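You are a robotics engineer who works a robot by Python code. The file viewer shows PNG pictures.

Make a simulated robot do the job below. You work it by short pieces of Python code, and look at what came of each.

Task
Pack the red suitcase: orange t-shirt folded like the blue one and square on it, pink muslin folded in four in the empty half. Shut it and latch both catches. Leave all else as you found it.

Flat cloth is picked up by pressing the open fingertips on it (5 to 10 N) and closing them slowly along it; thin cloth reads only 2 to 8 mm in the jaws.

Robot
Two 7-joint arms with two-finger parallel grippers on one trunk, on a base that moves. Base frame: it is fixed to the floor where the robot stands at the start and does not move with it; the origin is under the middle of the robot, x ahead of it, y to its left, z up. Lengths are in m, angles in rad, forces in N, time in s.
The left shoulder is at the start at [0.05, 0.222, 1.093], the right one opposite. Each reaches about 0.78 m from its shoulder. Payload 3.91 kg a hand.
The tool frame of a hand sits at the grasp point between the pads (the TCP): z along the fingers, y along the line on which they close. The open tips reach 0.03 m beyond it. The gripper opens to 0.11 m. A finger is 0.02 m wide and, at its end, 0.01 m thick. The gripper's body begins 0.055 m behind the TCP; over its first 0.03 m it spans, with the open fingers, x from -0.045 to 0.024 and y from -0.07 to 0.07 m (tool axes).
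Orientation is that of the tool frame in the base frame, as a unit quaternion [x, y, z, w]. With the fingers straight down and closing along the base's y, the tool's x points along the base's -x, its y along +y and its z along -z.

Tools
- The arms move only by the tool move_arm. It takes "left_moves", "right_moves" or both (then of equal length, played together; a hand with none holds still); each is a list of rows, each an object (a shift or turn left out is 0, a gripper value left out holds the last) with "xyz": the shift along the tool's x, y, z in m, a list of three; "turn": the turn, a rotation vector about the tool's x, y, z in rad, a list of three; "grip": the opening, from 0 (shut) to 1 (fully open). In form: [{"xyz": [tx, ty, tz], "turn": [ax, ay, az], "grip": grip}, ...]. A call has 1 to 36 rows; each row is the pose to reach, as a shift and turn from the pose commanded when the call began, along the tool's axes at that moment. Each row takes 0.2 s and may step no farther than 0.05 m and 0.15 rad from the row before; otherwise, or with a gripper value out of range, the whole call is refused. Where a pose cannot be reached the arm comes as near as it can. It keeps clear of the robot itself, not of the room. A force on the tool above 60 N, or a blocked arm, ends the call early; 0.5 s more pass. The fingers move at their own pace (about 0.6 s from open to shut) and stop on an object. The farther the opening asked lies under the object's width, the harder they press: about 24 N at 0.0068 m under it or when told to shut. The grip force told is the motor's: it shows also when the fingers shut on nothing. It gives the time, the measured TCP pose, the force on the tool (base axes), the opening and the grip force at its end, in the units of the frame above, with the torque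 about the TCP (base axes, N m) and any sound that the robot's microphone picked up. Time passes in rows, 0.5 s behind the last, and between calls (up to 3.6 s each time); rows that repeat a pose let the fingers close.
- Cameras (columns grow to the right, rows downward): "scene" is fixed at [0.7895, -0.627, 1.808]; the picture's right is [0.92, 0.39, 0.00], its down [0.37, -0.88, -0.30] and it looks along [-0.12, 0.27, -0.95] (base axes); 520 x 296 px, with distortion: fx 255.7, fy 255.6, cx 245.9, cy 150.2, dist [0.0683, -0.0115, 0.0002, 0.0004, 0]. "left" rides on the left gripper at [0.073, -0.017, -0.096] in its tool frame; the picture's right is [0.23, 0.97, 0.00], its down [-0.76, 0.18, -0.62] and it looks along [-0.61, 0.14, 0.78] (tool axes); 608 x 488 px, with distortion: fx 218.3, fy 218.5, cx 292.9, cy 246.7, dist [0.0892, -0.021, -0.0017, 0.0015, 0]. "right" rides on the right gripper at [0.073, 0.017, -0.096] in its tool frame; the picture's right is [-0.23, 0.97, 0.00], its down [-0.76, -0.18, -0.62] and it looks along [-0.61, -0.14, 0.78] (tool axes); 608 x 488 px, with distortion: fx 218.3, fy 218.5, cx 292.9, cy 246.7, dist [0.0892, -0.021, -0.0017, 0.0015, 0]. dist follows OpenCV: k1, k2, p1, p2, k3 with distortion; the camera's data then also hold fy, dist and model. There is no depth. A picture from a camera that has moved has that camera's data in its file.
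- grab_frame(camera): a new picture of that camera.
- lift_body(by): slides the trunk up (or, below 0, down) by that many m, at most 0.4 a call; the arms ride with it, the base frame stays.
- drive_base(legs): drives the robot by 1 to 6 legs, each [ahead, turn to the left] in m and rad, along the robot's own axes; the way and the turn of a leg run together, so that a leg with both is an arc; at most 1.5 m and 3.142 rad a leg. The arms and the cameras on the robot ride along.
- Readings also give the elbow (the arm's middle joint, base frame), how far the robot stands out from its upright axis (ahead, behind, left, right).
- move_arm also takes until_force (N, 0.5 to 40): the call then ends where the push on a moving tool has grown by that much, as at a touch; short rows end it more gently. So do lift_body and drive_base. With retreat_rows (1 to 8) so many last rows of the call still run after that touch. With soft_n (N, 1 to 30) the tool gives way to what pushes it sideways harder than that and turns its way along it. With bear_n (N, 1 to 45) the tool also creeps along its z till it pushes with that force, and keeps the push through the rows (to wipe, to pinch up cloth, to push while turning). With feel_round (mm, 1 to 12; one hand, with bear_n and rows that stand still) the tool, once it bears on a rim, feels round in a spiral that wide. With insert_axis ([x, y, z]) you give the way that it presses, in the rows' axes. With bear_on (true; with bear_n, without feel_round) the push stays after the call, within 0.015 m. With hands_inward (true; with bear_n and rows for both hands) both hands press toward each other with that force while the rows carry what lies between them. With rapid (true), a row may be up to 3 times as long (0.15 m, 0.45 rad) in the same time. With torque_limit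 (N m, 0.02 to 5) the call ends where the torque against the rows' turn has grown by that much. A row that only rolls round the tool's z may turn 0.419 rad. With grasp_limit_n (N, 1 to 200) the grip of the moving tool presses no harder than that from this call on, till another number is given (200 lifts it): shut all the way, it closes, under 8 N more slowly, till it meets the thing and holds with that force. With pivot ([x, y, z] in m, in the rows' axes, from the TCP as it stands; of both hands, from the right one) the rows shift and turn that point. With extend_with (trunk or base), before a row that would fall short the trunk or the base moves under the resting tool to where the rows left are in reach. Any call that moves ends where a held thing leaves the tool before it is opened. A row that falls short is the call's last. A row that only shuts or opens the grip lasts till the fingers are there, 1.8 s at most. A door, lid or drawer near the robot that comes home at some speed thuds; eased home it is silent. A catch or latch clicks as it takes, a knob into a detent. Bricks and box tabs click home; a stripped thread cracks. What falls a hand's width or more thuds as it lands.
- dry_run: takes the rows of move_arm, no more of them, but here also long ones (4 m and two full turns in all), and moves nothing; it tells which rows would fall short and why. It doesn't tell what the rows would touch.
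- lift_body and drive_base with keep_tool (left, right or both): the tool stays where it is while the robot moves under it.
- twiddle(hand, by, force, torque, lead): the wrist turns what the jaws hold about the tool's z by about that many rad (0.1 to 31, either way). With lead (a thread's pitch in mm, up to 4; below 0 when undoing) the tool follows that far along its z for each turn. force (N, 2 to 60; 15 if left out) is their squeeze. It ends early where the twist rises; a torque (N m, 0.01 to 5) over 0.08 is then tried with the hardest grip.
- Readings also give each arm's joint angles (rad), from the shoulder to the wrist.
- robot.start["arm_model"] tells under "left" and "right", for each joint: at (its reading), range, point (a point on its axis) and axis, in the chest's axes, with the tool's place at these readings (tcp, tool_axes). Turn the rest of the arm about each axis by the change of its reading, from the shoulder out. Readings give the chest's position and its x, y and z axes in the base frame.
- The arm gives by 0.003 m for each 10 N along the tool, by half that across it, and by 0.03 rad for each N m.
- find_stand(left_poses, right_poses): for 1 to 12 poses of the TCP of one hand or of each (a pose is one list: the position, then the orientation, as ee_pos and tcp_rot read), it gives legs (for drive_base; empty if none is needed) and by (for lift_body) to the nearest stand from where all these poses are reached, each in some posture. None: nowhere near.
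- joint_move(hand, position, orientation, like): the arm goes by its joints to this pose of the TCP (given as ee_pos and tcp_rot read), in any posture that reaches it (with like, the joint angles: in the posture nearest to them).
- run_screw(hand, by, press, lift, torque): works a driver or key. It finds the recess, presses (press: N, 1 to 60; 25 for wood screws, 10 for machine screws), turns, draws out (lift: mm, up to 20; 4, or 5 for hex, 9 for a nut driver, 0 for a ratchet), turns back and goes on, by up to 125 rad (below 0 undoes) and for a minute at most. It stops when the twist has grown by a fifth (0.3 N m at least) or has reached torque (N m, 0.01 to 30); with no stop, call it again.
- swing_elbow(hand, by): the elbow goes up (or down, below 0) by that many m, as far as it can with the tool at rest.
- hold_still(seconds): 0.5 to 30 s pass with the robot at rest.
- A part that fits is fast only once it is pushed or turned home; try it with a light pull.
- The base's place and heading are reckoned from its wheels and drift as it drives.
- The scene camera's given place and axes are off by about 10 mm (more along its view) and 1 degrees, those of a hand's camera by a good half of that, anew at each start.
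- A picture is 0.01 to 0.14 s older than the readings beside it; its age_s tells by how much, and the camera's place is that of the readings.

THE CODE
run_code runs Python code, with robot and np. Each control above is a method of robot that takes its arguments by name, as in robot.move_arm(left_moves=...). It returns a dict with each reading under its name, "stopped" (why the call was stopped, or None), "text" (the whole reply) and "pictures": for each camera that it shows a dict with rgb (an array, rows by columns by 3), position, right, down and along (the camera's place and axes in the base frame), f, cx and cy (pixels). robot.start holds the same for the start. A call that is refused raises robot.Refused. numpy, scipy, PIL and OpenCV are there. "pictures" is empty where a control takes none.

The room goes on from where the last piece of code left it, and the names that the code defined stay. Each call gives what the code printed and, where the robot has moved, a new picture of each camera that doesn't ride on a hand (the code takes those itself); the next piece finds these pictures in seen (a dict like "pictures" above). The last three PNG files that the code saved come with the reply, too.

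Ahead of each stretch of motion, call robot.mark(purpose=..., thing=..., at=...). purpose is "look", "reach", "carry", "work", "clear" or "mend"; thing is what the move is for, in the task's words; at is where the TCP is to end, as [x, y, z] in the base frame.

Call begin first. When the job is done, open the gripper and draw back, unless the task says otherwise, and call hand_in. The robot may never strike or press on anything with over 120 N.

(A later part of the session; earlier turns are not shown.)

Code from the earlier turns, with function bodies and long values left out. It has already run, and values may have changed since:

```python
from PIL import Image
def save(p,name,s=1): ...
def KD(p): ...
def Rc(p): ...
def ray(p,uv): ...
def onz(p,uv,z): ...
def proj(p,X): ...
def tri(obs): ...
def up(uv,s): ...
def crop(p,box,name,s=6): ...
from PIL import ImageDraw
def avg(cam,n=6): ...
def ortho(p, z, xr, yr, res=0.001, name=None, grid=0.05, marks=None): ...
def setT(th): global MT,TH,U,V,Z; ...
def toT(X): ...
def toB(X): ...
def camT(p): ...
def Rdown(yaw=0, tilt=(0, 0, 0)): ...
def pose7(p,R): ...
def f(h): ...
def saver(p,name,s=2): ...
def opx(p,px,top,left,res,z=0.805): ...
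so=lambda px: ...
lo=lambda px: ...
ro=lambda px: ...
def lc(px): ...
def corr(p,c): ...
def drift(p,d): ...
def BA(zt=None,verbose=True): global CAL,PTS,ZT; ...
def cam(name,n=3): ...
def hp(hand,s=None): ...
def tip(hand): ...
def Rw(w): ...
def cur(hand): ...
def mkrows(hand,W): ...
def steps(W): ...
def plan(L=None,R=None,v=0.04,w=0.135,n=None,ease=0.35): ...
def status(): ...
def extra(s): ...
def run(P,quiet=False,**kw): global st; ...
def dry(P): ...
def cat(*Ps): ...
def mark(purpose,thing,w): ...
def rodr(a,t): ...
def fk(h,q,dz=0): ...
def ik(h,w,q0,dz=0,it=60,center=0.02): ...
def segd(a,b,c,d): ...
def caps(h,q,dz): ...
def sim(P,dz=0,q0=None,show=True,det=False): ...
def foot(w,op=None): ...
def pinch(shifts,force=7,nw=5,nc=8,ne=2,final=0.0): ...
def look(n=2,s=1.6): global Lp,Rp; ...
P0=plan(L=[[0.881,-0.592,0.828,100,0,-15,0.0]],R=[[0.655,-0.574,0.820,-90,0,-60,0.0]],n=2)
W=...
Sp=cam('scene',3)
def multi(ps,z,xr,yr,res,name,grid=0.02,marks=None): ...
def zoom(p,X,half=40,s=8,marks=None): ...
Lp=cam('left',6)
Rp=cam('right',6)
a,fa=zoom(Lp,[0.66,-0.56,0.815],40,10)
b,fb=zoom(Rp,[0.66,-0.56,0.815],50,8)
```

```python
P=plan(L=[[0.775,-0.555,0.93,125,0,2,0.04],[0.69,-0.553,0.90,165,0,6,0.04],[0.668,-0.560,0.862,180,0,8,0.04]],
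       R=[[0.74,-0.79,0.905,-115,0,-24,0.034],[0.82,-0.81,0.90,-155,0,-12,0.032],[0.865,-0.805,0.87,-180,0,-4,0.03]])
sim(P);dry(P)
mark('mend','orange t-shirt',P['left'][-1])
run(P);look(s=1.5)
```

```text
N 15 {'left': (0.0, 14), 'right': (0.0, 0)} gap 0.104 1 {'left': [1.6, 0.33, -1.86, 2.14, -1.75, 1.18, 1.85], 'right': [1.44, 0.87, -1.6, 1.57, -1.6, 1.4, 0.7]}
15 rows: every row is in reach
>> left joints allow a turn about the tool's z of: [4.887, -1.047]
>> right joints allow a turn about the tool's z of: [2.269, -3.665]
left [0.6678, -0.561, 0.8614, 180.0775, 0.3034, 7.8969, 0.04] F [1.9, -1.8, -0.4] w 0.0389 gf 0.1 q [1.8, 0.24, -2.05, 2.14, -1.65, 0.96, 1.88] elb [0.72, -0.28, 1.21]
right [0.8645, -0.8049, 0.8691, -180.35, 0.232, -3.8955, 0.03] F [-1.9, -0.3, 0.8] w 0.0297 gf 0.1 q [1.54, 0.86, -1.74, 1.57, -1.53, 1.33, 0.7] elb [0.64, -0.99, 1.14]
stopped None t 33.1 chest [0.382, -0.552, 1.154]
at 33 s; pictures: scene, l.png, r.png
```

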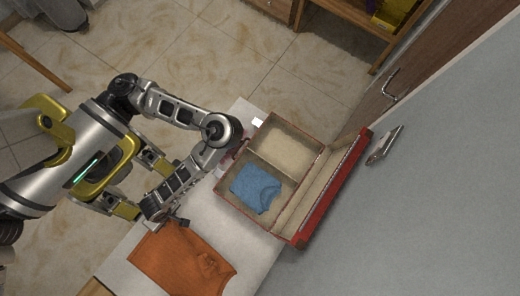

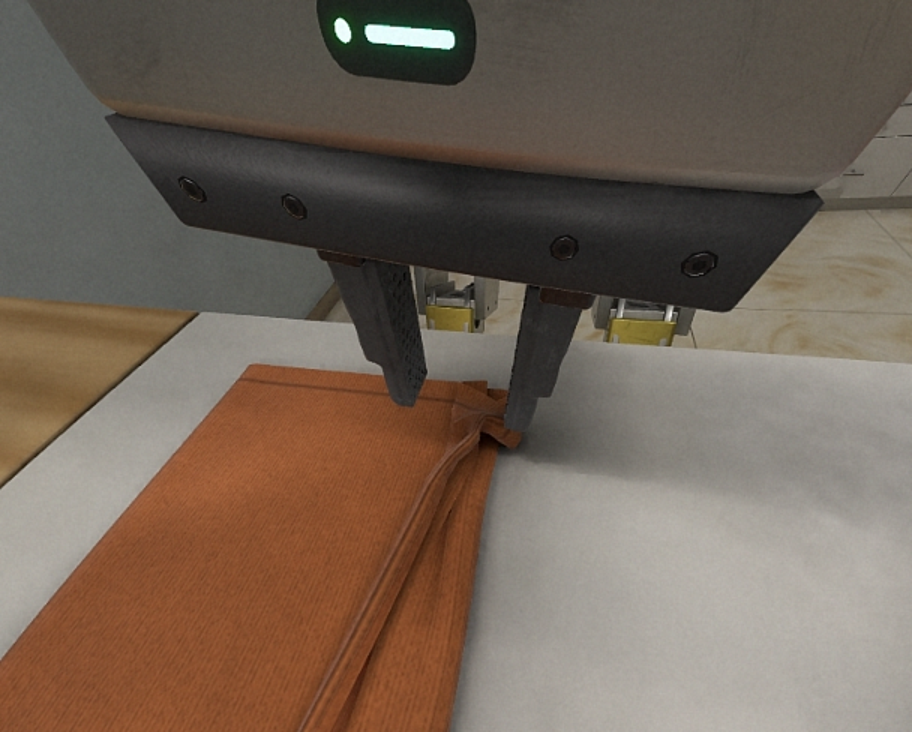

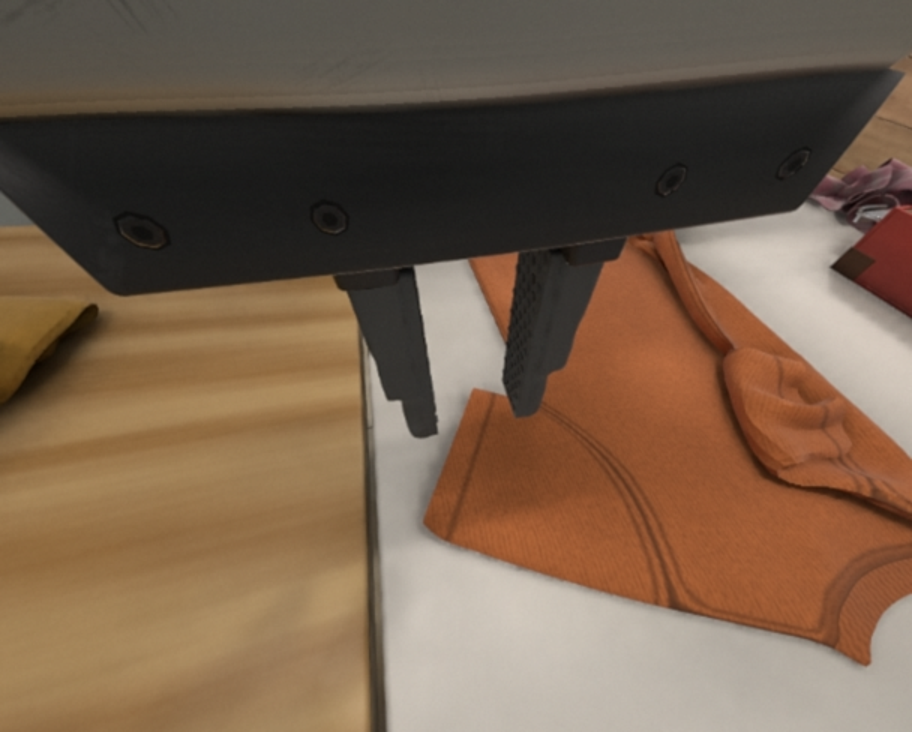

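```python
W=np.array([[0.669,-0.561,0.852,180,0,8,0.052],[0.670,-0.562,0.838,180,0,8,0.052],[0.670,-0.563,0.827,180,0,8,0.052],[0.670,-0.563,0.825,180,0,8,0.035],[0.670,-0.564,0.825,180,0,8,0.018],[0.670,-0.565,0.825,180,0,8,0.0],[0.670,-0.565,0.825,180,0,8,0.0],
 [0.668,-0.568,0.827,180,0,2,0],[0.663,-0.574,0.830,180,0,-6,0],[0.657,-0.581,0.830,180,0,-14,0],[0.651,-0.587,0.827,180,0,-22,0],[0.646,-0.592,0.822,180,0,-30,0],[0.644,-0.595,0.818,180,0,-36,0]])
sim({'left':W});dry({'left':W})
mark('mend','orange t-shirt',W[-1])
run({'left':W});look(s=1.5)
```

```text
N 13 {'left': (0.0001, 12)} gap 0.106 12 {'left': [1.41, -0.38, -1.98, 1.4, -1.51, 1.81, 1.83]}
13 rows: every row is in reach
>> left joints allow a turn about the tool's z of: [4.712, -1.047]
left [0.6443, -0.5946, 0.8176, 180.1427, -0.1516, -35.9125, 0.0] F [1.7, -0.9, -0.3] w 0.0025 gf 16.2 q [1.47, -0.41, -2.04, 1.4, -1.43, 1.74, 1.83] elb [0.7, -0.47, 1.12]
right [0.8648, -0.8047, 0.8695, -180.1225, 0.1398, -4.0234, 0.03] F [-2.3, 0.2, -0.3] w 0.0297 gf 0.1 q [1.55, 0.86, -1.75, 1.57, -1.53, 1.33, 0.7] elb [0.64, -0.99, 1.15]
stopped None t 36.8 chest [0.382, -0.552, 1.154]
at 37 s; pictures: scene, l.png, r.png
```

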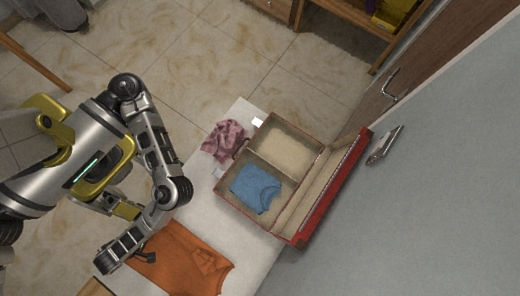

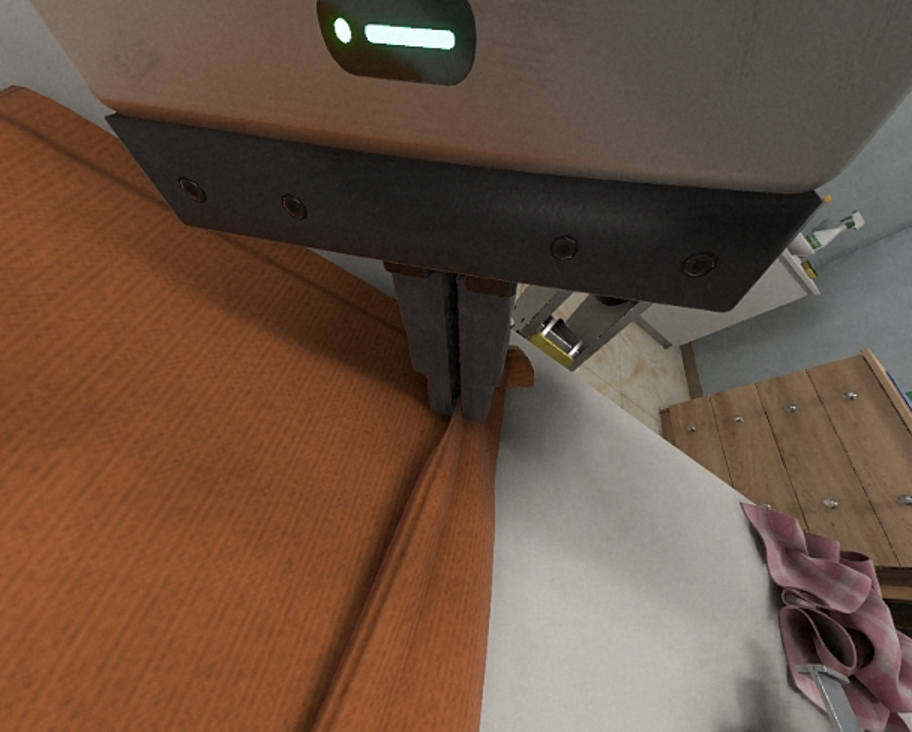

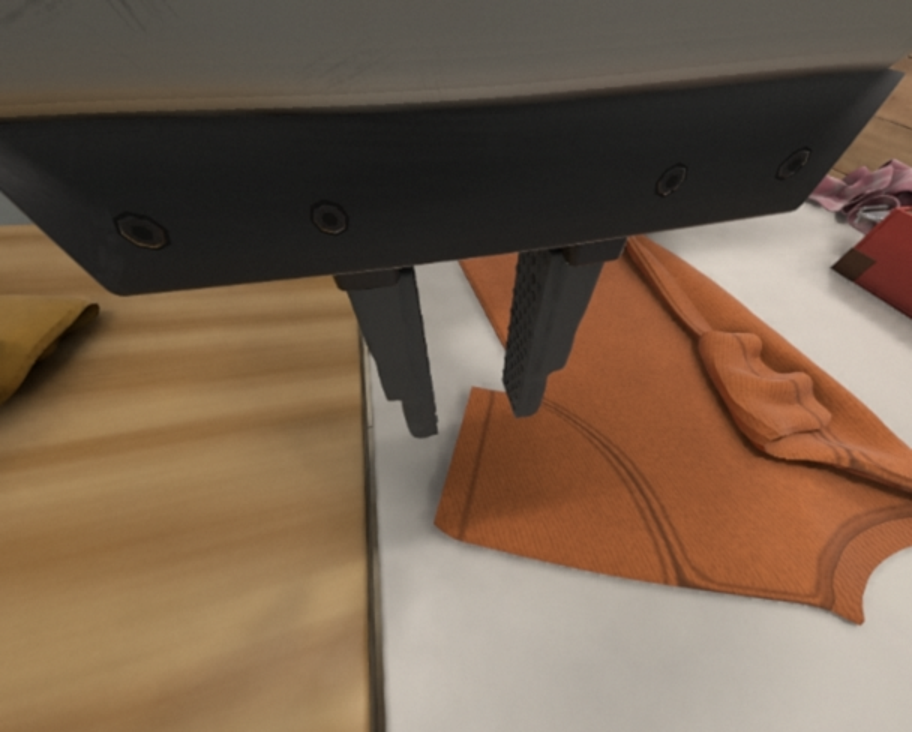

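```python
W=np.array([[0.645,-0.595,0.818,180,0,-35,0.008],[0.645,-0.596,0.820,180,0,-33,0.016],[0.645,-0.602,0.820,180,0,-29,0.02],[0.645,-0.614,0.818,180,0,-23,0.02],[0.645,-0.628,0.819,180,0,-17,0.02],[0.645,-0.642,0.828,180,0,-11,0.024],[0.645,-0.660,0.85,180,0,-6,0.03],[0.645,-0.680,0.878,180,0,-2,0.03],[0.645,-0.69,0.89,180,0,0,0.03]])
sim({'left':W})
mark('clear','orange t-shirt',W[-1])
run({'left':W});look(s=1.5);Sp=cam('scene',3)
multi([Lp,Rp,Sp],0.808,(0.56,1.0),(-0.86,-0.50),0.00062,'o.png')
```

```text
N 9 {'left': (0.0001, 0)} gap 0.1 7 {'left': [1.56, -0.21, -1.71, 1.69, -1.6, 1.44, 1.91]}
>> left joints allow a turn about the tool's z of: [4.887, -1.047]
left [0.6452, -0.6899, 0.8907, 179.8915, -0.1275, 0.1, 0.03] F [-0.1, -0.1, -1.1] w 0.0306 gf 0.0 q [1.6, -0.21, -1.73, 1.69, -1.57, 1.4, 1.91] elb [0.72, -0.41, 1.16]
right [0.8648, -0.8047, 0.8695, -180.1225, 0.1398, -4.0234, 0.03] F [-2.4, -0.3, -0.3] w 0.0297 gf 0.0 q [1.55, 0.86, -1.75, 1.57, -1.53, 1.33, 0.7] elb [0.64, -0.99, 1.15]
stopped None t 39.2 chest [0.382, -0.552, 1.154]
at 39 s; pictures: scene, l.png, r.png, o.png
```

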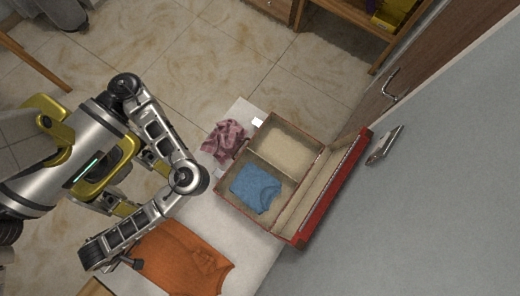

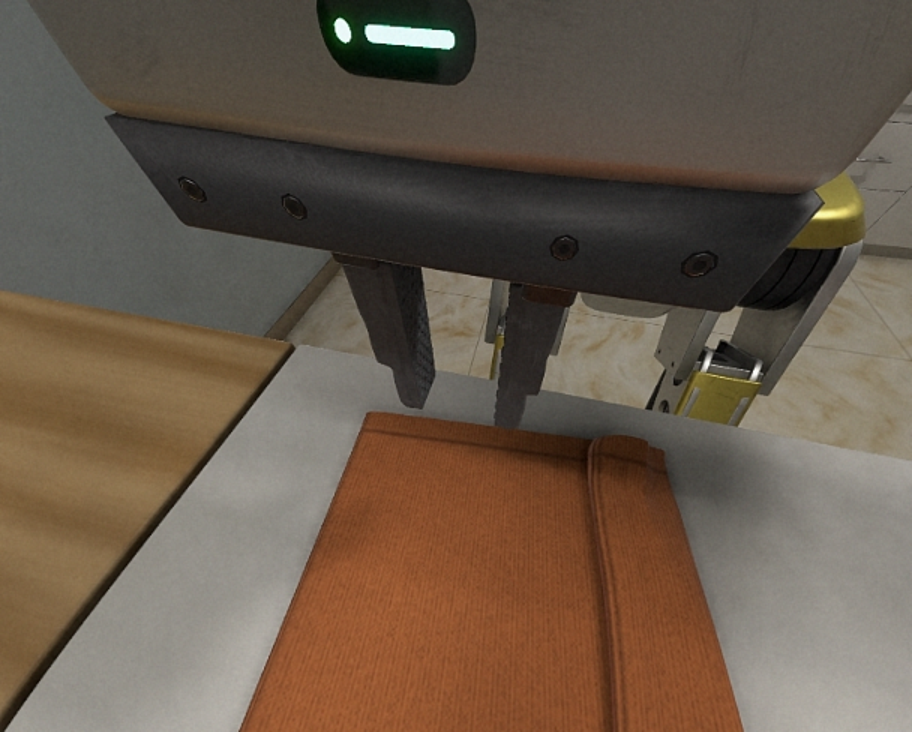

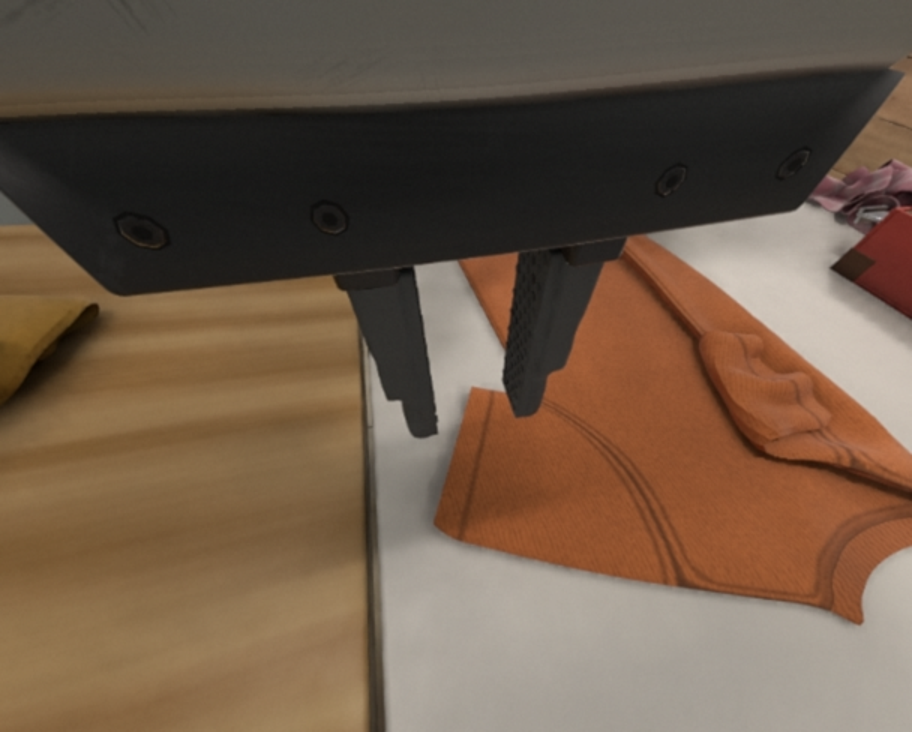

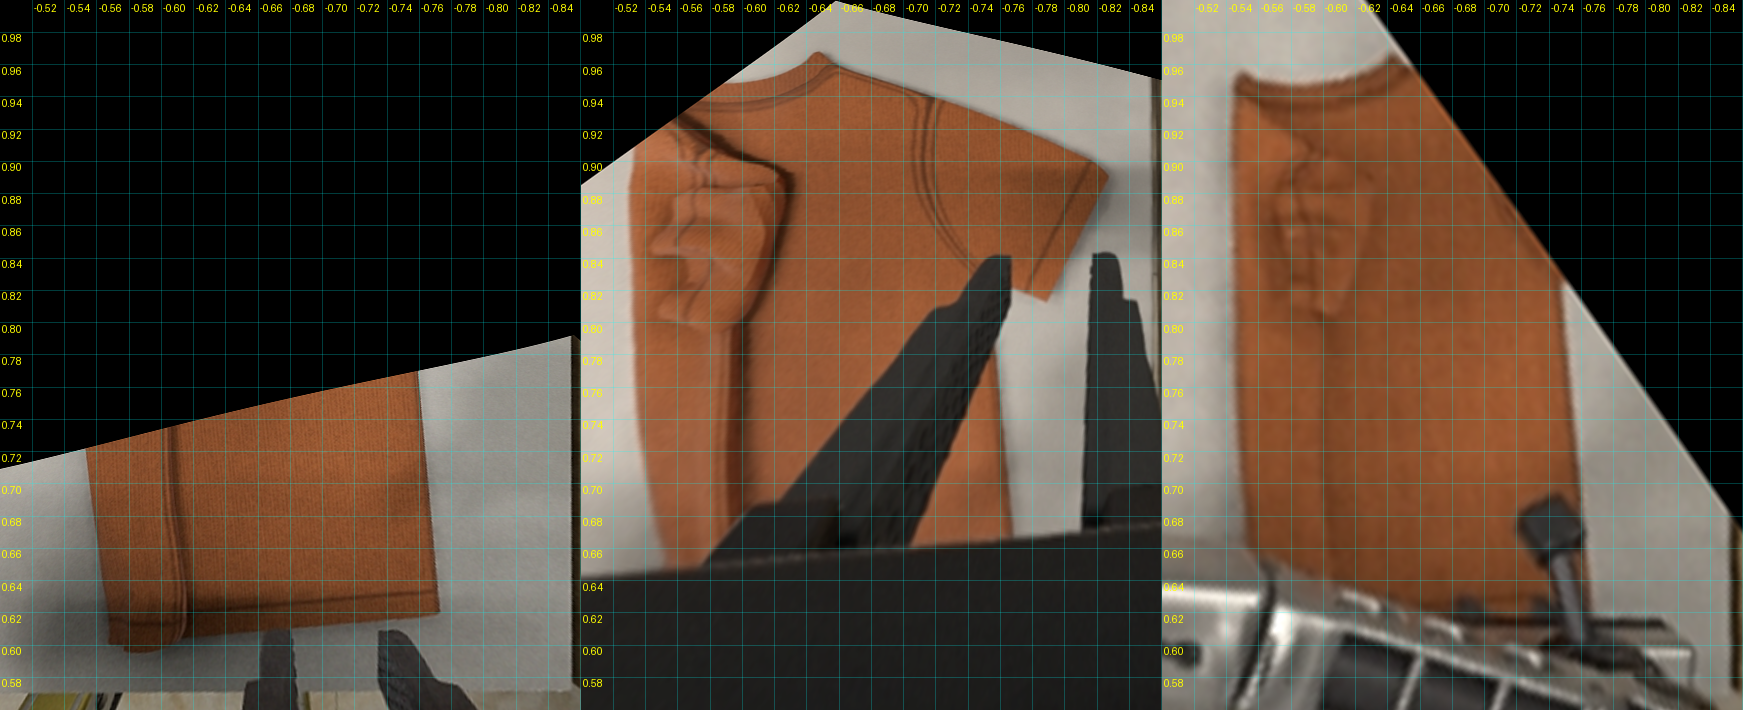

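```python
for lu in (0,10,-10):
  for vv in (-0.759,-0.752):
    Lb=[0.640,vv,0.804,184.7,lu,0,0.032]
    P=plan(L=[[0.641,vv+0.008,0.85,183,lu,0,0.032],Lb],R=[[0.867,-0.803,0.84,-177,0,0,0.035],[0.868,-0.801,0.804,-175.3,0,0,0.035]])
    print(lu,vv);sim(P);dry(P)
```

```text
0 -0.759
N 4 {'left': (0.011, 3), 'right': (0.0, 1)} gap 0.077 3 {'left': [0.93, -0.38, -1.5, 1.32, -2.22, 1.7, 1.75], 'right': [1.41, 0.77, -1.76, 1.49, -1.67, 1.26, 0.65]}
4 rows: left hand would fall short: row 3, 4 (row 3: the arm would meet the robot's body; short by 0.005 m and 0.0 rad; no clear posture reaches the last pose from here; it does with the tool turned by [-0.209, -0.157, 0.0] rad about the base axes; with extend_with the robot looks for a place from which the rows are in reach)
0 -0.752
N 4 {'left': (0.0018, 3), 'right': (0.0, 1)} gap 0.081 3 {'left': [1.01, -0.38, -1.57, 1.34, -2.12, 1.64, 1.79], 'right': [1.41, 0.77, -1.76, 1.49, -1.67, 1.26, 0.65]}
4 rows: every row is in reach
10 -0.759
N 4 {'left': (0.0074, 3), 'right': (0.0, 1)} gap 0.054 3 {'left': [1.02, -0.38, -1.52, 1.21, -1.96, 1.61, 1.67], 'right': [1.41, 0.77, -1.76, 1.49, -1.67, 1.26, 0.65]}
4 rows: left hand would fall short: row 4 (row 4: the arm would meet the robot's body; short by 0.015 m and 0.0 rad; the last pose is in reach with the trunk moved by -0.05 m; with extend_with the robot looks for a place from which the rows are in reach)
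10 -0.752
N 4 {'left': (0.001, 3), 'right': (0.0, 1)} gap 0.056 3 {'left': [1.08, -0.38, -1.57, 1.21, -1.89, 1.57, 1.69], 'right': [1.41, 0.77, -1.76, 1.49, -1.67, 1.26, 0.65]}
4 rows: every row is in reach
-10 -0.759
N 4 {'left': (0.0243, 2), 'right': (0.0, 1)} gap 0.071 1 {'left': [0.81, -0.38, -1.49, 1.4, -2.5, 1.82, 1.78], 'right': [1.41, 0.77, -1.76, 1.49, -1.67, 1.26, 0.65]}
4 rows: left hand would fall short: row 3, 4 (row 3: the arm would meet the robot's body; short by 0.025 m and 0.017 rad; no clear posture reaches the last pose from here; it does with the tool turned by [-0.209, -0.157, -0.035] rad about the base axes; with extend_with the robot looks for a place from which the rows are in reach)
-10 -0.752
N 4 {'left': (0.0052, 2), 'right': (0.0, 1)} gap 0.072 1 {'left': [0.91, -0.38, -1.57, 1.43, -2.39, 1.74, 1.83], 'right': [1.41, 0.77, -1.76, 1.49, -1.67, 1.26, 0.65]}
4 rows: left hand would fall short: row 3, 4 (row 3: the arm would meet the robot's body; short by 0.006 m and 0.0 rad; no clear posture reaches the last pose from here; it does with the base -0.1 m ahead and 0.0 to the left; it does with the tool turned by [-0.209, -0.157, -0.035] rad about the base axes; with extend_with the robot looks for a place from which the rows are in reach)
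at 39 s; pictures: scene
```

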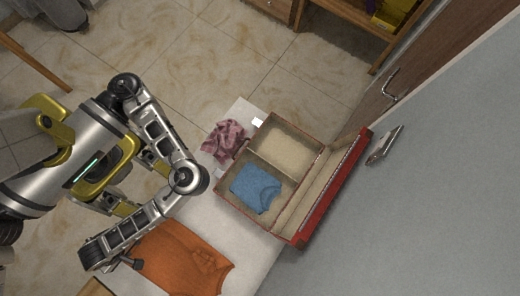

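```python
Lb=[0.639,-0.753,0.816,184.7,0,0,0.03];Rb=[0.868,-0.798,0.816,-175.3,0,0,0.035]
P=plan(L=[[0.641,-0.738,0.855,183,0,0,0.03],Lb],R=[[0.867,-0.800,0.845,-177,0,0,0.035],Rb],v=0.03)
mark('reach','orange t-shirt',Lb)
run(P);Lp=cam('left');Rp=cam('right')
ortho(Lp,0.805,(0.57,0.75),(-0.83,-0.65),0.00028,'l.png',grid=0.02,marks=foot(cur('left')))
ortho(Rp,0.805,(0.78,0.96),(-0.87,-0.69),0.00028,'r.png',grid=0.02,marks=foot(cur('right')))
```

```text
>> left joints allow a turn about the tool's z of: [4.887, -1.047]
>> right joints allow a turn about the tool's z of: [2.269, -3.665]
left [0.6388, -0.7529, 0.8151, 184.839, 0.2261, 0.0373, 0.03] F [0.1, -0.9, 0.0] w 0.0306 gf 0.1 q [1.24, -0.41, -1.72, 1.34, -1.86, 1.49, 1.87] elb [0.68, -0.47, 1.06]
right [0.8684, -0.7985, 0.8155, -175.3894, 0.0578, 0.3576, 0.035] F [0.3, -0.1, 0.8] w 0.0336 gf 0.0 q [1.46, 0.77, -1.8, 1.51, -1.63, 1.26, 0.67] elb [0.65, -0.97, 1.12]
stopped None t 40.7 chest [0.382, -0.552, 1.153]
at 41 s; pictures: scene, l.png, r.png
```

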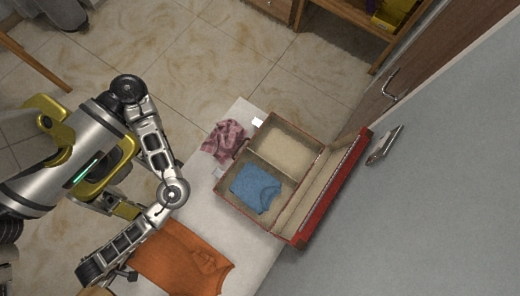

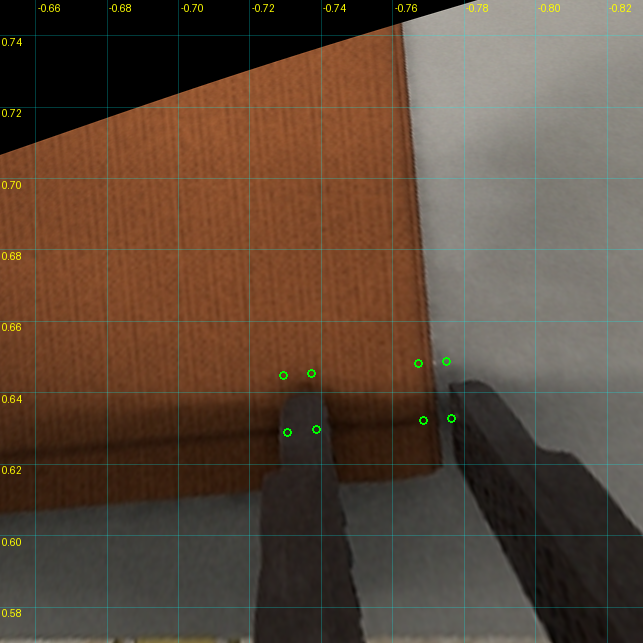

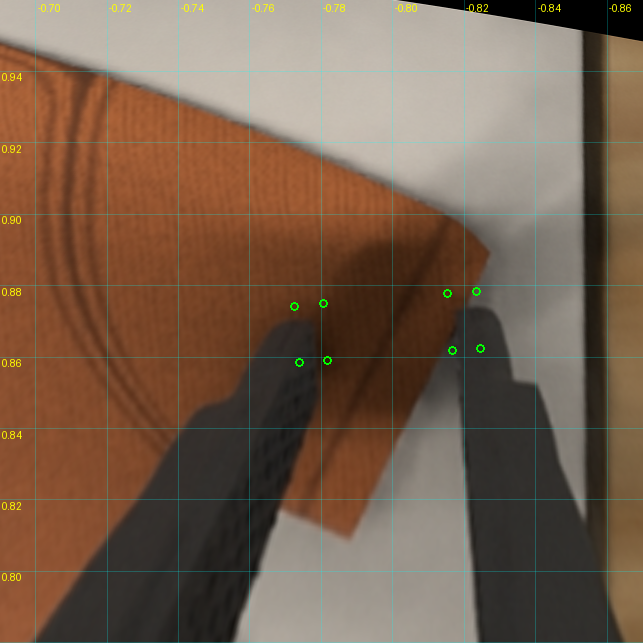

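```python
def pinch(shifts,force=7,nw=5,nc=7,ne=2,final=0.0,pre=None):
    P={}
    for h,sh in shifts.items():
        w=cur(h)
        if pre and h in pre:w[:3]+=pre[h]
        W=[w.copy() for i in range(nw)]
        for i in range(1,nc+1):
            x=w.copy();x[:2]+=np.array(sh)*i/nc;x[6]=w[6]+(final-w[6])*i/nc;W.append(x)
        W+=[W[-1].copy() for i in range(ne)];P[h]=np.array(W)
    return run(P,bear_n=force)
mark('work','orange t-shirt',[0.635,-0.741,0.803,184.7,0,0,0])
pinch({'left':(-0.001,0.012),'right':(-0.001,0.014)},pre={'left':(-0.003,0.0005,-0.004),'right':(0.007,0,-0.004)})
look(s=1.5)
```

```text
>> left joints allow a turn about the tool's z of: [4.887, -1.222]
>> right joints allow a turn about the tool's z of: [2.269, -3.665]
left [0.6341, -0.7419, 0.8023, 184.6106, 0.0946, 0.1315, 0.0] F [1.4, -3.9, 6.8] w 0.0035 gf 23.9 q [1.22, -0.37, -1.75, 1.39, -1.88, 1.47, 1.9] elb [0.69, -0.46, 1.06]
right [0.8744, -0.7851, 0.8026, -175.3894, -0.4129, 0.397, 0.0] F [-1.4, -5.2, 6.9] w 0.0048 gf 6.3 q [1.44, 0.71, -1.8, 1.46, -1.65, 1.24, 0.69] elb [0.66, -0.96, 1.12]
stopped None t 43.6 chest [0.382, -0.552, 1.153]
at 44 s; pictures: scene, l.png, r.png
```

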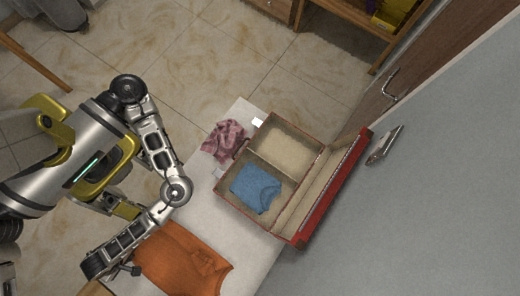

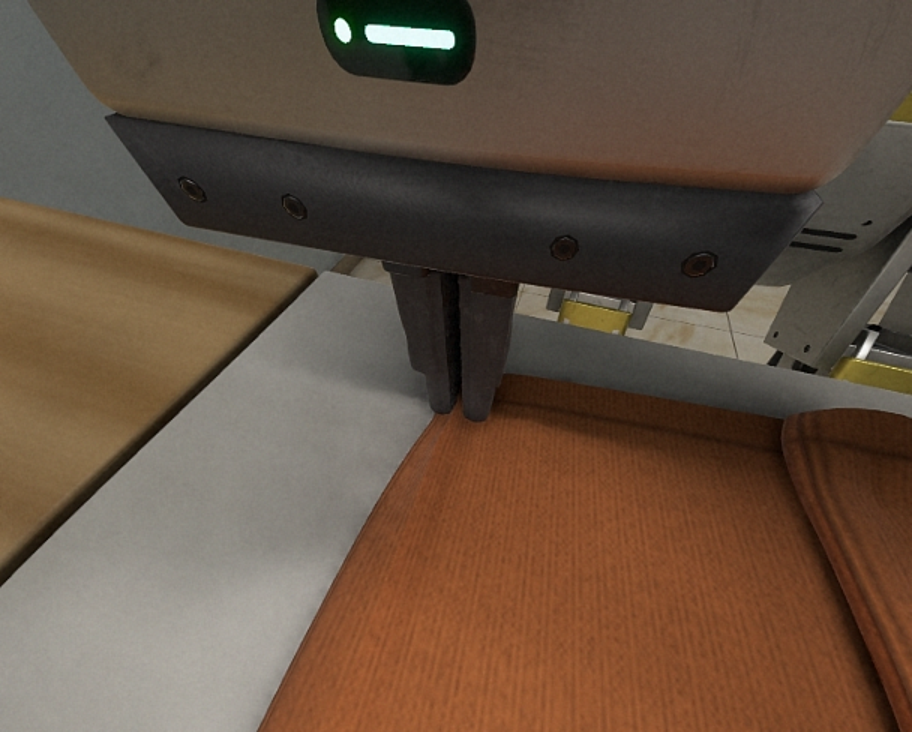

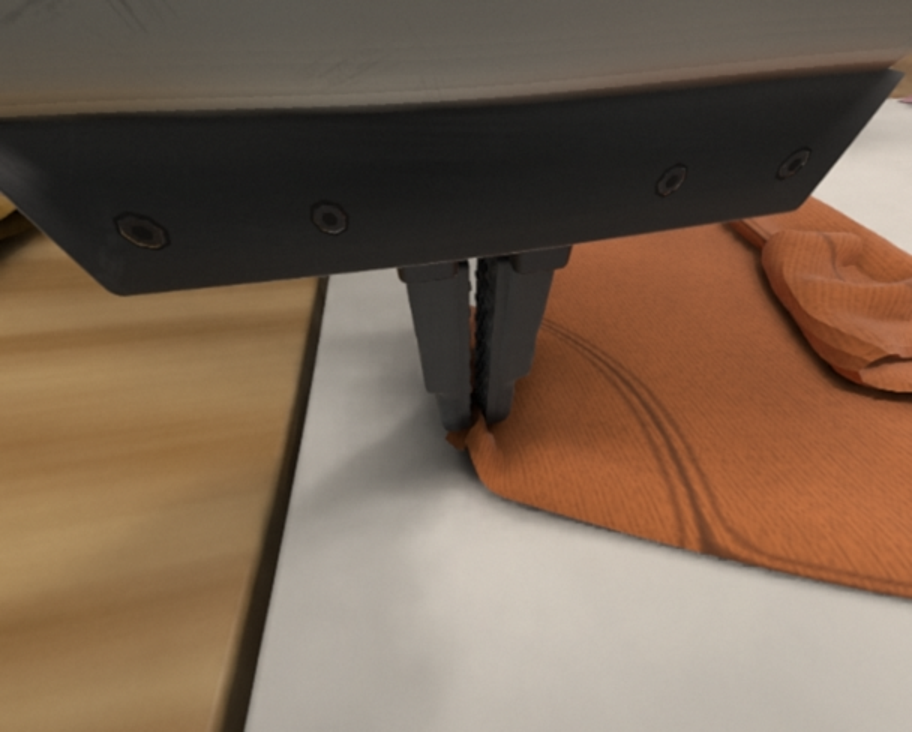

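```python
P=plan(L=[[0.633,-0.729,0.815,184.7,0,6,0],[0.632,-0.712,0.826,184.7,0,16,0],[0.631,-0.699,0.825,184.7,0,28,0],[0.630,-0.690,0.819,184.7,0,38,0]],
       R=[[0.874,-0.750,0.835,-175.3,0,4,0],[0.874,-0.700,0.868,-175.3,0,10,0],[0.874,-0.655,0.860,-175.3,0,17,0],[0.874,-0.628,0.836,-175.3,0,24,0]],v=0.02)
sim(P);dry(P)
mark('work','orange t-shirt',P['left'][-1])
run(P);look(s=1.4);Sp=cam('scene',3)
multi([Lp,Rp,Sp],0.81,(0.56,1.0),(-0.80,-0.50),0.00055,'o.png')
```

```text
N 11 {'left': (0.0001, 10), 'right': (0.0, 10)} gap 0.091 2 {'left': [1.02, 0.28, -1.69, 2.05, -2.34, 0.94, 1.95], 'right': [1.51, 0.04, -1.9, 1.12, -1.68, 1.61, 1.02]}
11 rows: every row is in reach
>> left joints allow a turn about the tool's z of: [6.109, -1.745]
>> right joints allow a turn about the tool's z of: [1.92, -4.014]
left [0.6309, -0.6886, 0.8158, 184.9261, -0.2361, 37.8193, 0.0] F [1.0, -0.3, 0.0] w 0.0032 gf 23.8 q [1.06, 0.27, -1.73, 2.05, -2.35, 0.92, 1.99] elb [0.69, -0.27, 1.01]
right [0.8731, -0.6275, 0.8323, -175.2478, 0.1894, 23.7851, 0.0] F [-0.6, -2.2, -0.2] w 0.0044 gf 5.6 q [1.49, 0.04, -1.88, 1.12, -1.7, 1.62, 1.02] elb [0.73, -0.77, 1.12]
stopped None t 46.5 chest [0.382, -0.552, 1.153]
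at 50 s; pictures: scene, l.png, r.png, o.png
```

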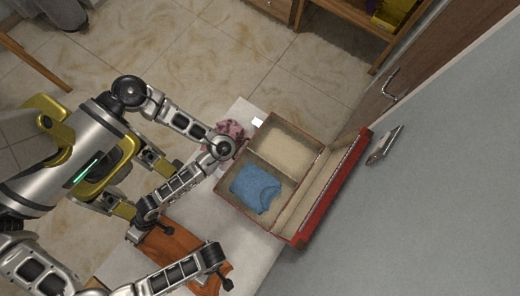

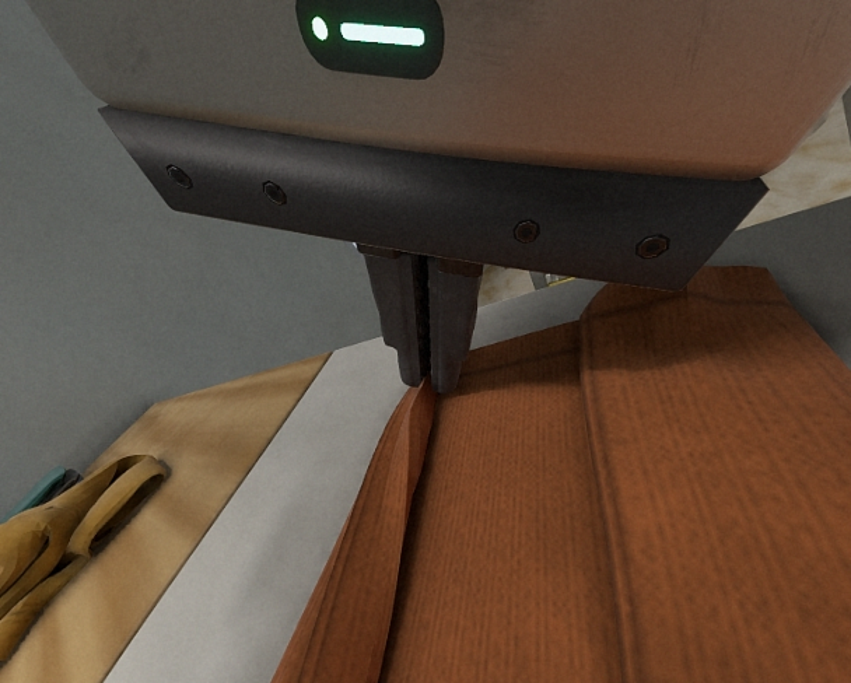

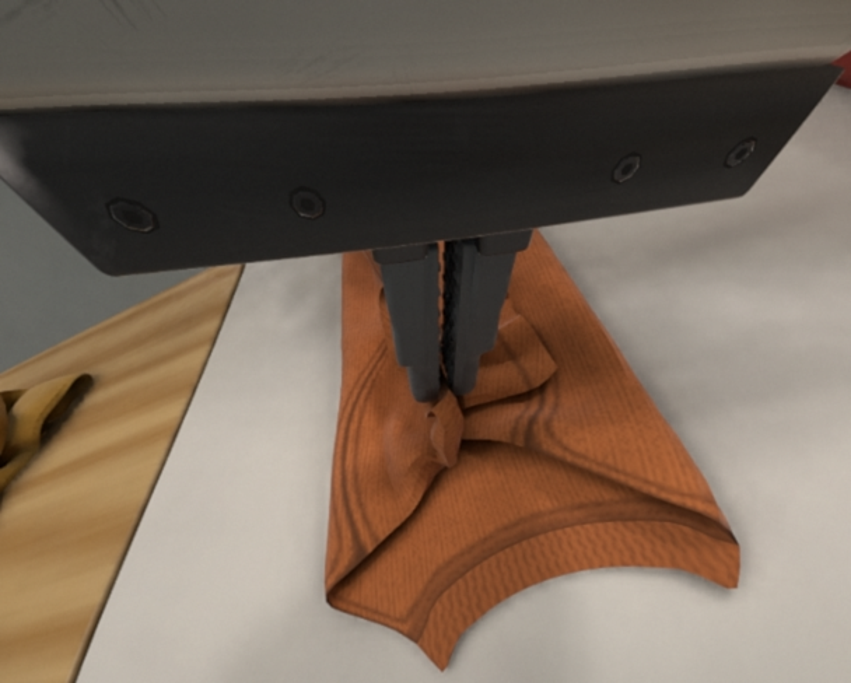

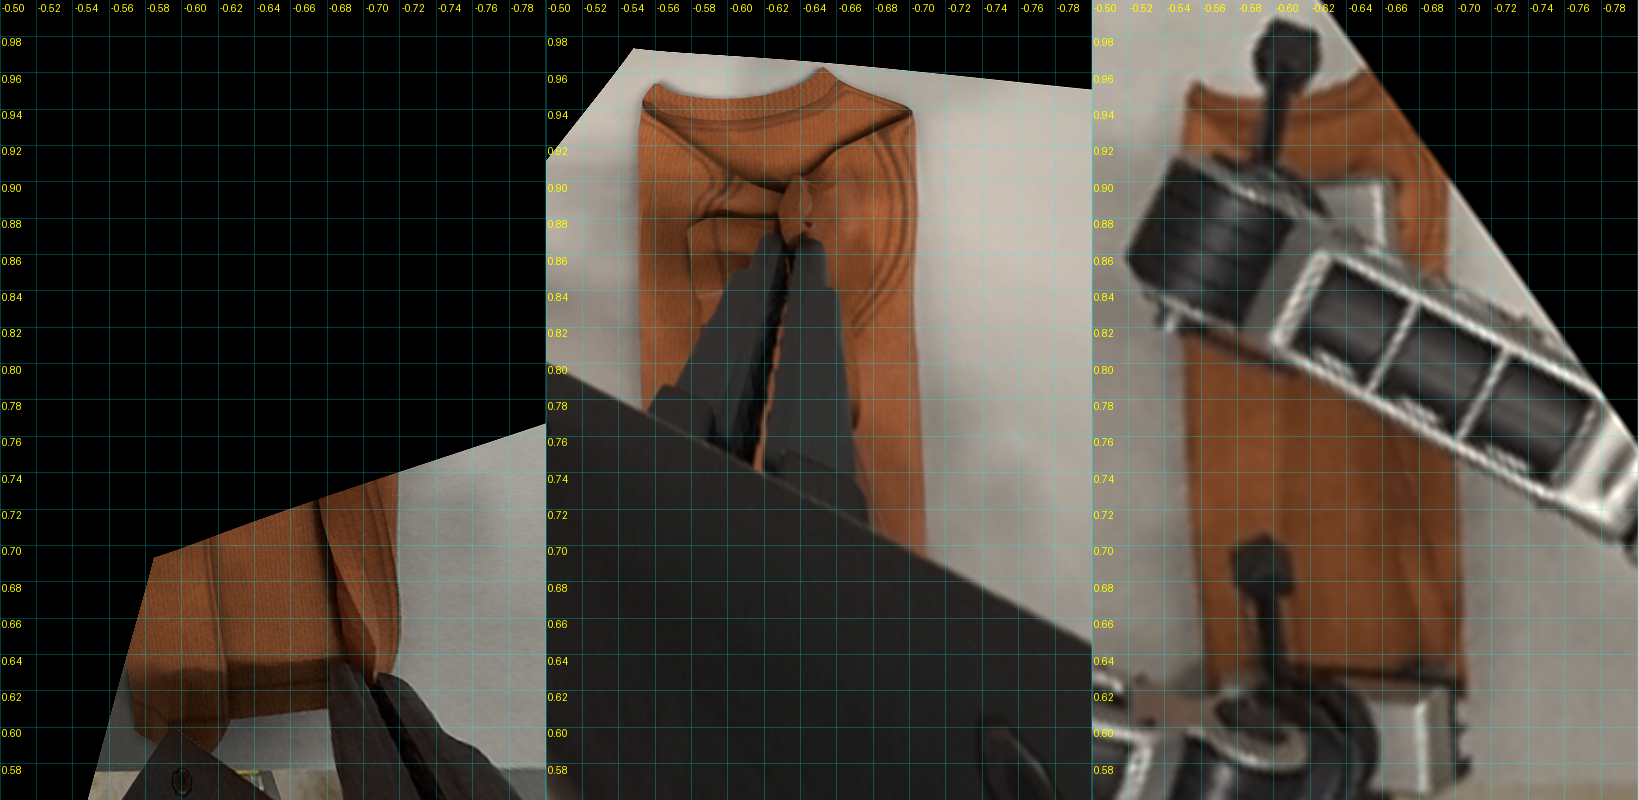

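```python
WL=np.array([[0.630,-0.684,0.817,184.7,0,38,0],[0.630,-0.682,0.818,184.7,0,36,0.006],[0.630,-0.684,0.820,184.7,0,33,0.016],[0.630,-0.682,0.819,184.7,0,29,0.024],[0.630,-0.670,0.817,184.7,0,24,0.024],[0.629,-0.654,0.816,184.7,0,19,0.024],[0.628,-0.636,0.818,184.7,0,14,0.024],[0.627,-0.618,0.828,187,0,11,0.026],[0.626,-0.598,0.85,194,0,10,0.03],[0.625,-0.58,0.875,202,0,10,0.034],[0.625,-0.565,0.895,210,0,10,0.034],[0.625,-0.558,0.905,215,0,10,0.034]])
WR=np.array([[0.873,-0.619,0.833,-175.3,0,25,0],[0.873,-0.615,0.831,-175.3,0,25,0.004],[0.873,-0.616,0.832,-175.3,0,24,0.014],[0.873,-0.616,0.833,-175.3,0,22,0.024],[0.873,-0.606,0.832,-175.3,0,18,0.024],[0.872,-0.592,0.832,-175.3,0,13,0.024],[0.872,-0.578,0.835,-175.3,0,8,0.024],[0.870,-0.570,0.85,-176,0,3,0.026],[0.862,-0.582,0.878,-180,0,-1,0.03],[0.848,-0.612,0.902,-187,0,-4,0.034],[0.83,-0.645,0.92,-194,0,-6,0.034],[0.82,-0.66,0.928,-198,0,-7,0.034]])
W={'left':WL,'right':WR};print([np.max(steps(np.vstack([cur(h),W[h]])),axis=1) for h in W])
sim(W)
mark('clear','orange t-shirt',WL[-1])
run(W);look(s=1.4);Sp=cam('scene',3)
multi([Lp,Rp,Sp],0.812,(0.56,1.0),(-0.78,-0.48),0.00055,'o.png')
```

```text
[array([0.0308, 0.1396]), array([0.0425, 0.1329])]
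N 12 {'left': (0.0001, 11), 'right': (0.0, 1)} gap 0.09 8 {'left': [1.34, 0.36, -1.51, 2.32, -1.81, 1.54, 2.56], 'right': [1.61, 0.64, -1.65, 1.78, -1.5, 1.4, 1.44]}
>> left joints allow a turn about the tool's z of: [5.585, -0.524]
>> right joints allow a turn about the tool's z of: [1.571, -4.363]
left [0.6249, -0.5577, 0.9053, 214.8285, -0.1758, 10.1182, 0.034] F [1.5, -1.2, -1.9] w 0.0343 gf 0.0 q [1.34, 0.36, -1.53, 2.33, -1.82, 1.52, 2.56] elb [0.71, -0.25, 1.09]
right [0.8207, -0.6603, 0.9281, -198.1012, 0.079, -7.2344, 0.034] F [-1.3, 0.8, -1.3] w 0.0345 gf 0.0 q [1.58, 0.64, -1.61, 1.78, -1.52, 1.42, 1.44] elb [0.68, -0.94, 1.16]
stopped None t 52.8 chest [0.382, -0.552, 1.156]
at 53 s; pictures: scene, l.png, r.png, o.png
```

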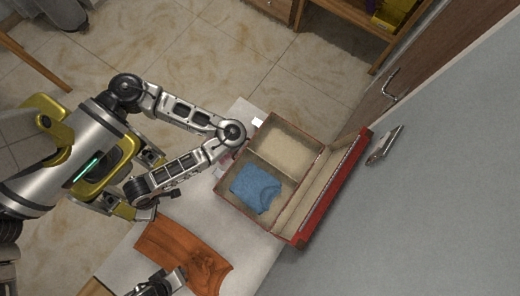

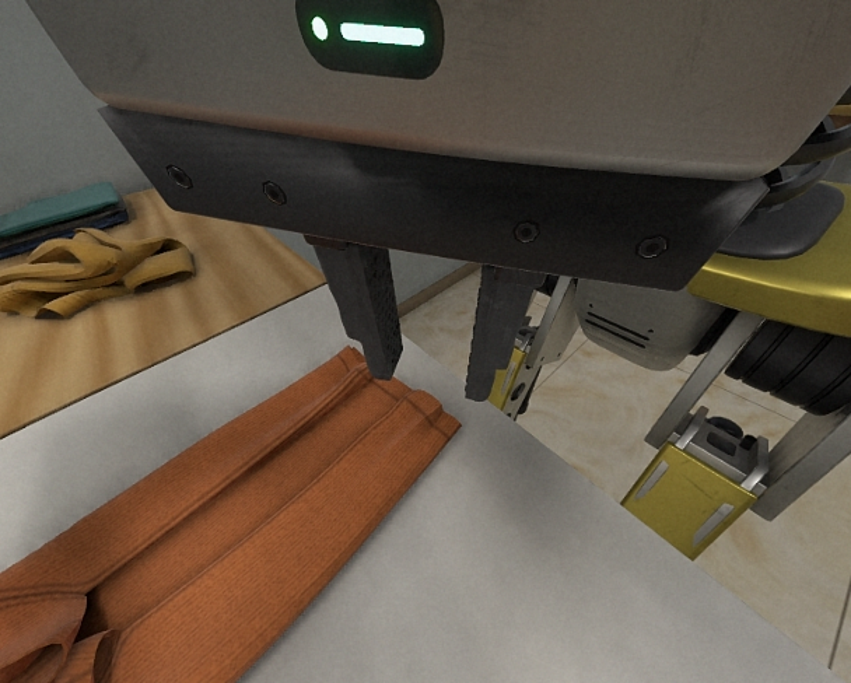

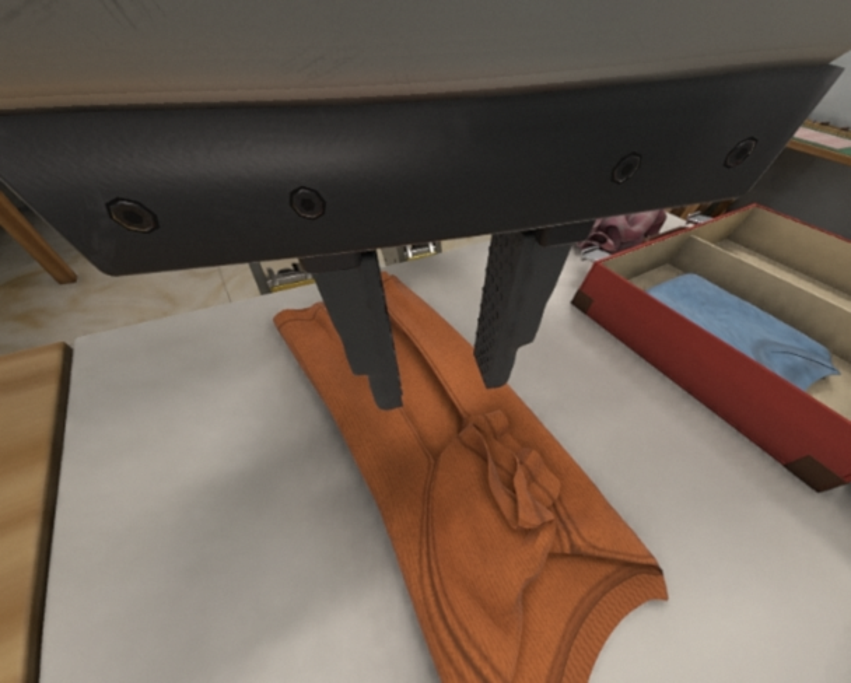

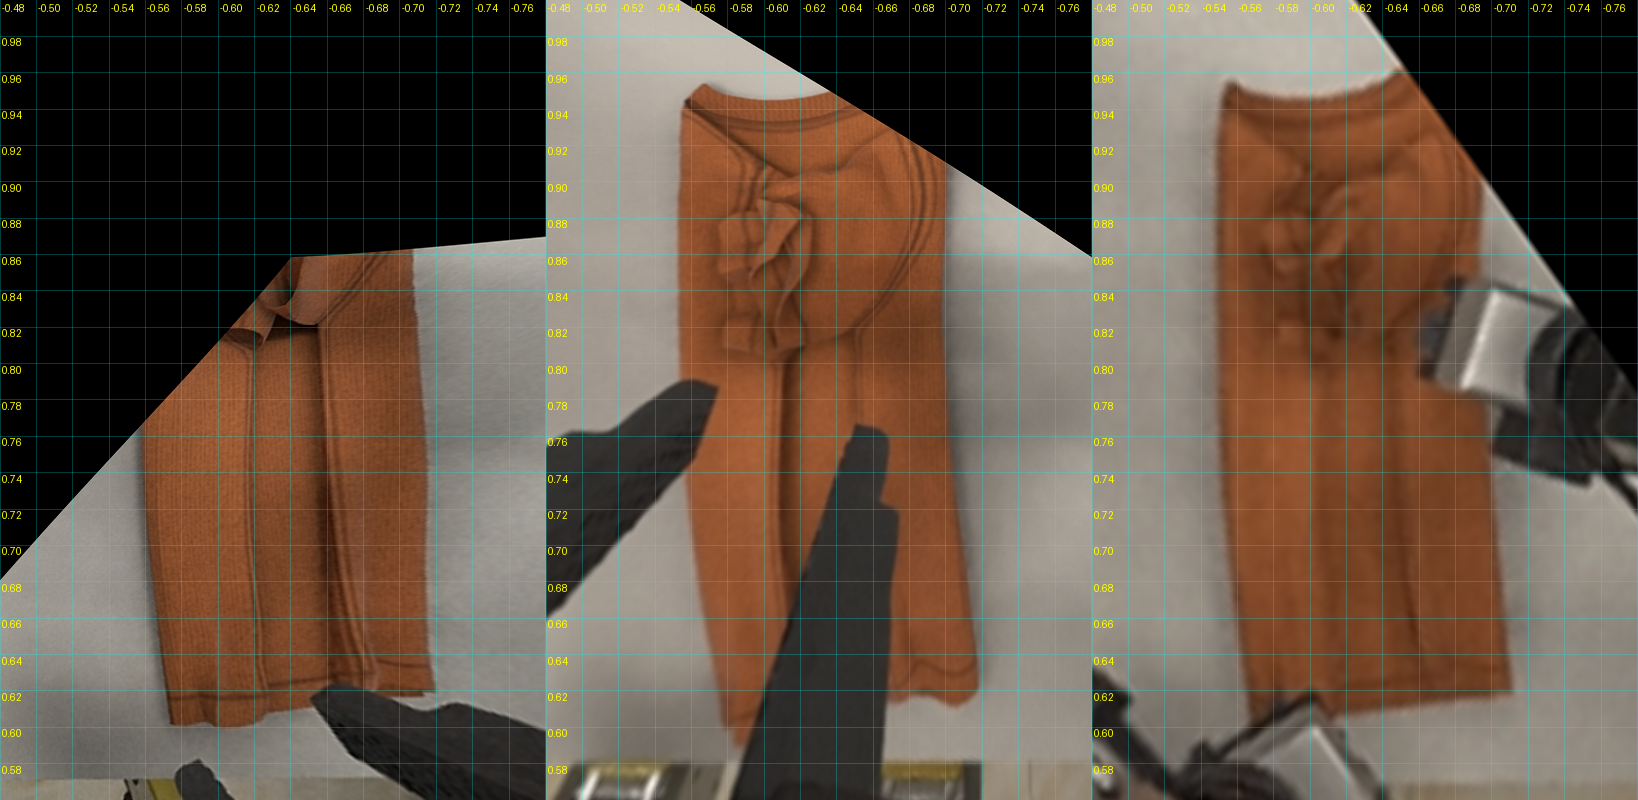

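```python
Lc=[0.619,-0.595,0.835,96,-2.9,28,0.036];Rc_=[0.631,-0.693,0.835,-84,2.9,-28,0.036]
P=plan(L=[[0.622,-0.55,0.89,150,-1,20,0.036],[0.62,-0.575,0.86,108,-2.5,27,0.036],Lc],R=[[0.74,-0.735,0.905,-140,1,-18,0.036],[0.65,-0.715,0.865,-96,2.5,-27,0.036],Rc_])
q=sim(P);dry(P)
P2=plan(L=[Lc,[0.70,-0.587,0.885,94,-2,28,0],[0.79,-0.58,0.94,92,-1,28,0],[0.925,-0.578,0.84,91,0,28,0]],R=[Rc_,[0.71,-0.686,0.885,-86,2,-28,0],[0.795,-0.679,0.94,-88,1,-28,0],[0.93,-0.677,0.84,-89,0,-28,0]])
sim(cat(P,P2[:] if False else P2));dry(cat(P,{h:W[-14:] for h,W in P2.items()}))
```

```text
N 18 {'left': (0.0001, 0), 'right': (0.0, 17)} gap 0.039 17 {'left': [1.26, 0.46, -1.85, 2.33, -2.31, 1.05, 0.56], 'right': [1.06, 1.25, -1.6, 2.41, -1.8, 0.93, -0.58]}
18 rows: every row is in reach
N 46 {'left': (0.0001, 18), 'right': (0.0, 17)} gap 0.032 31 {'left': [1.32, 0.25, -1.55, 1.06, -1.39, 1.07, -0.85], 'right': [1.24, 0.55, -1.39, 1.14, -1.39, 1.21, -1.13]}
32 rows: every row is in reach
at 53 s; pictures: scene
```

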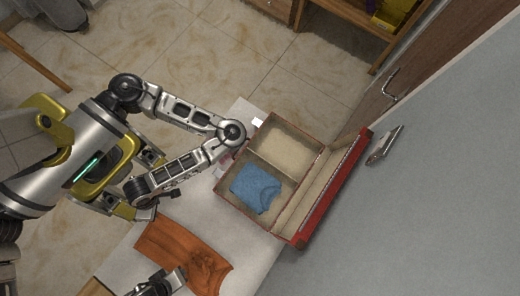

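```python
mark('reach','orange t-shirt',Lc)
run(P);Lp=cam('left');Rp=cam('right')
mk=foot(cur('left'))+foot(cur('right'))
multi([Lp,Rp],0.81,(0.55,0.75),(-0.76,-0.53),0.0003,'o.png',marks=mk);saver(Lp,'l.png',1.3);saver(Rp,'r.png',1.3)
```

```text
>> left joints allow a turn about the tool's z of: [4.712, -3.316]
>> right joints allow a turn about the tool's z of: [3.491, -2.443]
left [0.6188, -0.5952, 0.8348, 95.8833, -2.9101, 27.6399, 0.036] F [0.4, -0.3, 0.7] w 0.0343 gf 0.1 q [1.33, 0.43, -1.9, 2.33, -2.3, 1.01, 0.61] elb [0.7, -0.23, 1.08]
right [0.6307, -0.6935, 0.835, -83.7837, 2.8298, -27.6648, 0.036] F [-0.6, -1.9, -1.0] w 0.0345 gf 0.1 q [1.17, 1.24, -1.71, 2.42, -1.8, 0.91, -0.56] elb [0.53, -1.05, 1.11]
stopped None t 56.8 chest [0.382, -0.552, 1.153]
at 57 s; pictures: scene, o.png, l.png, r.png
```

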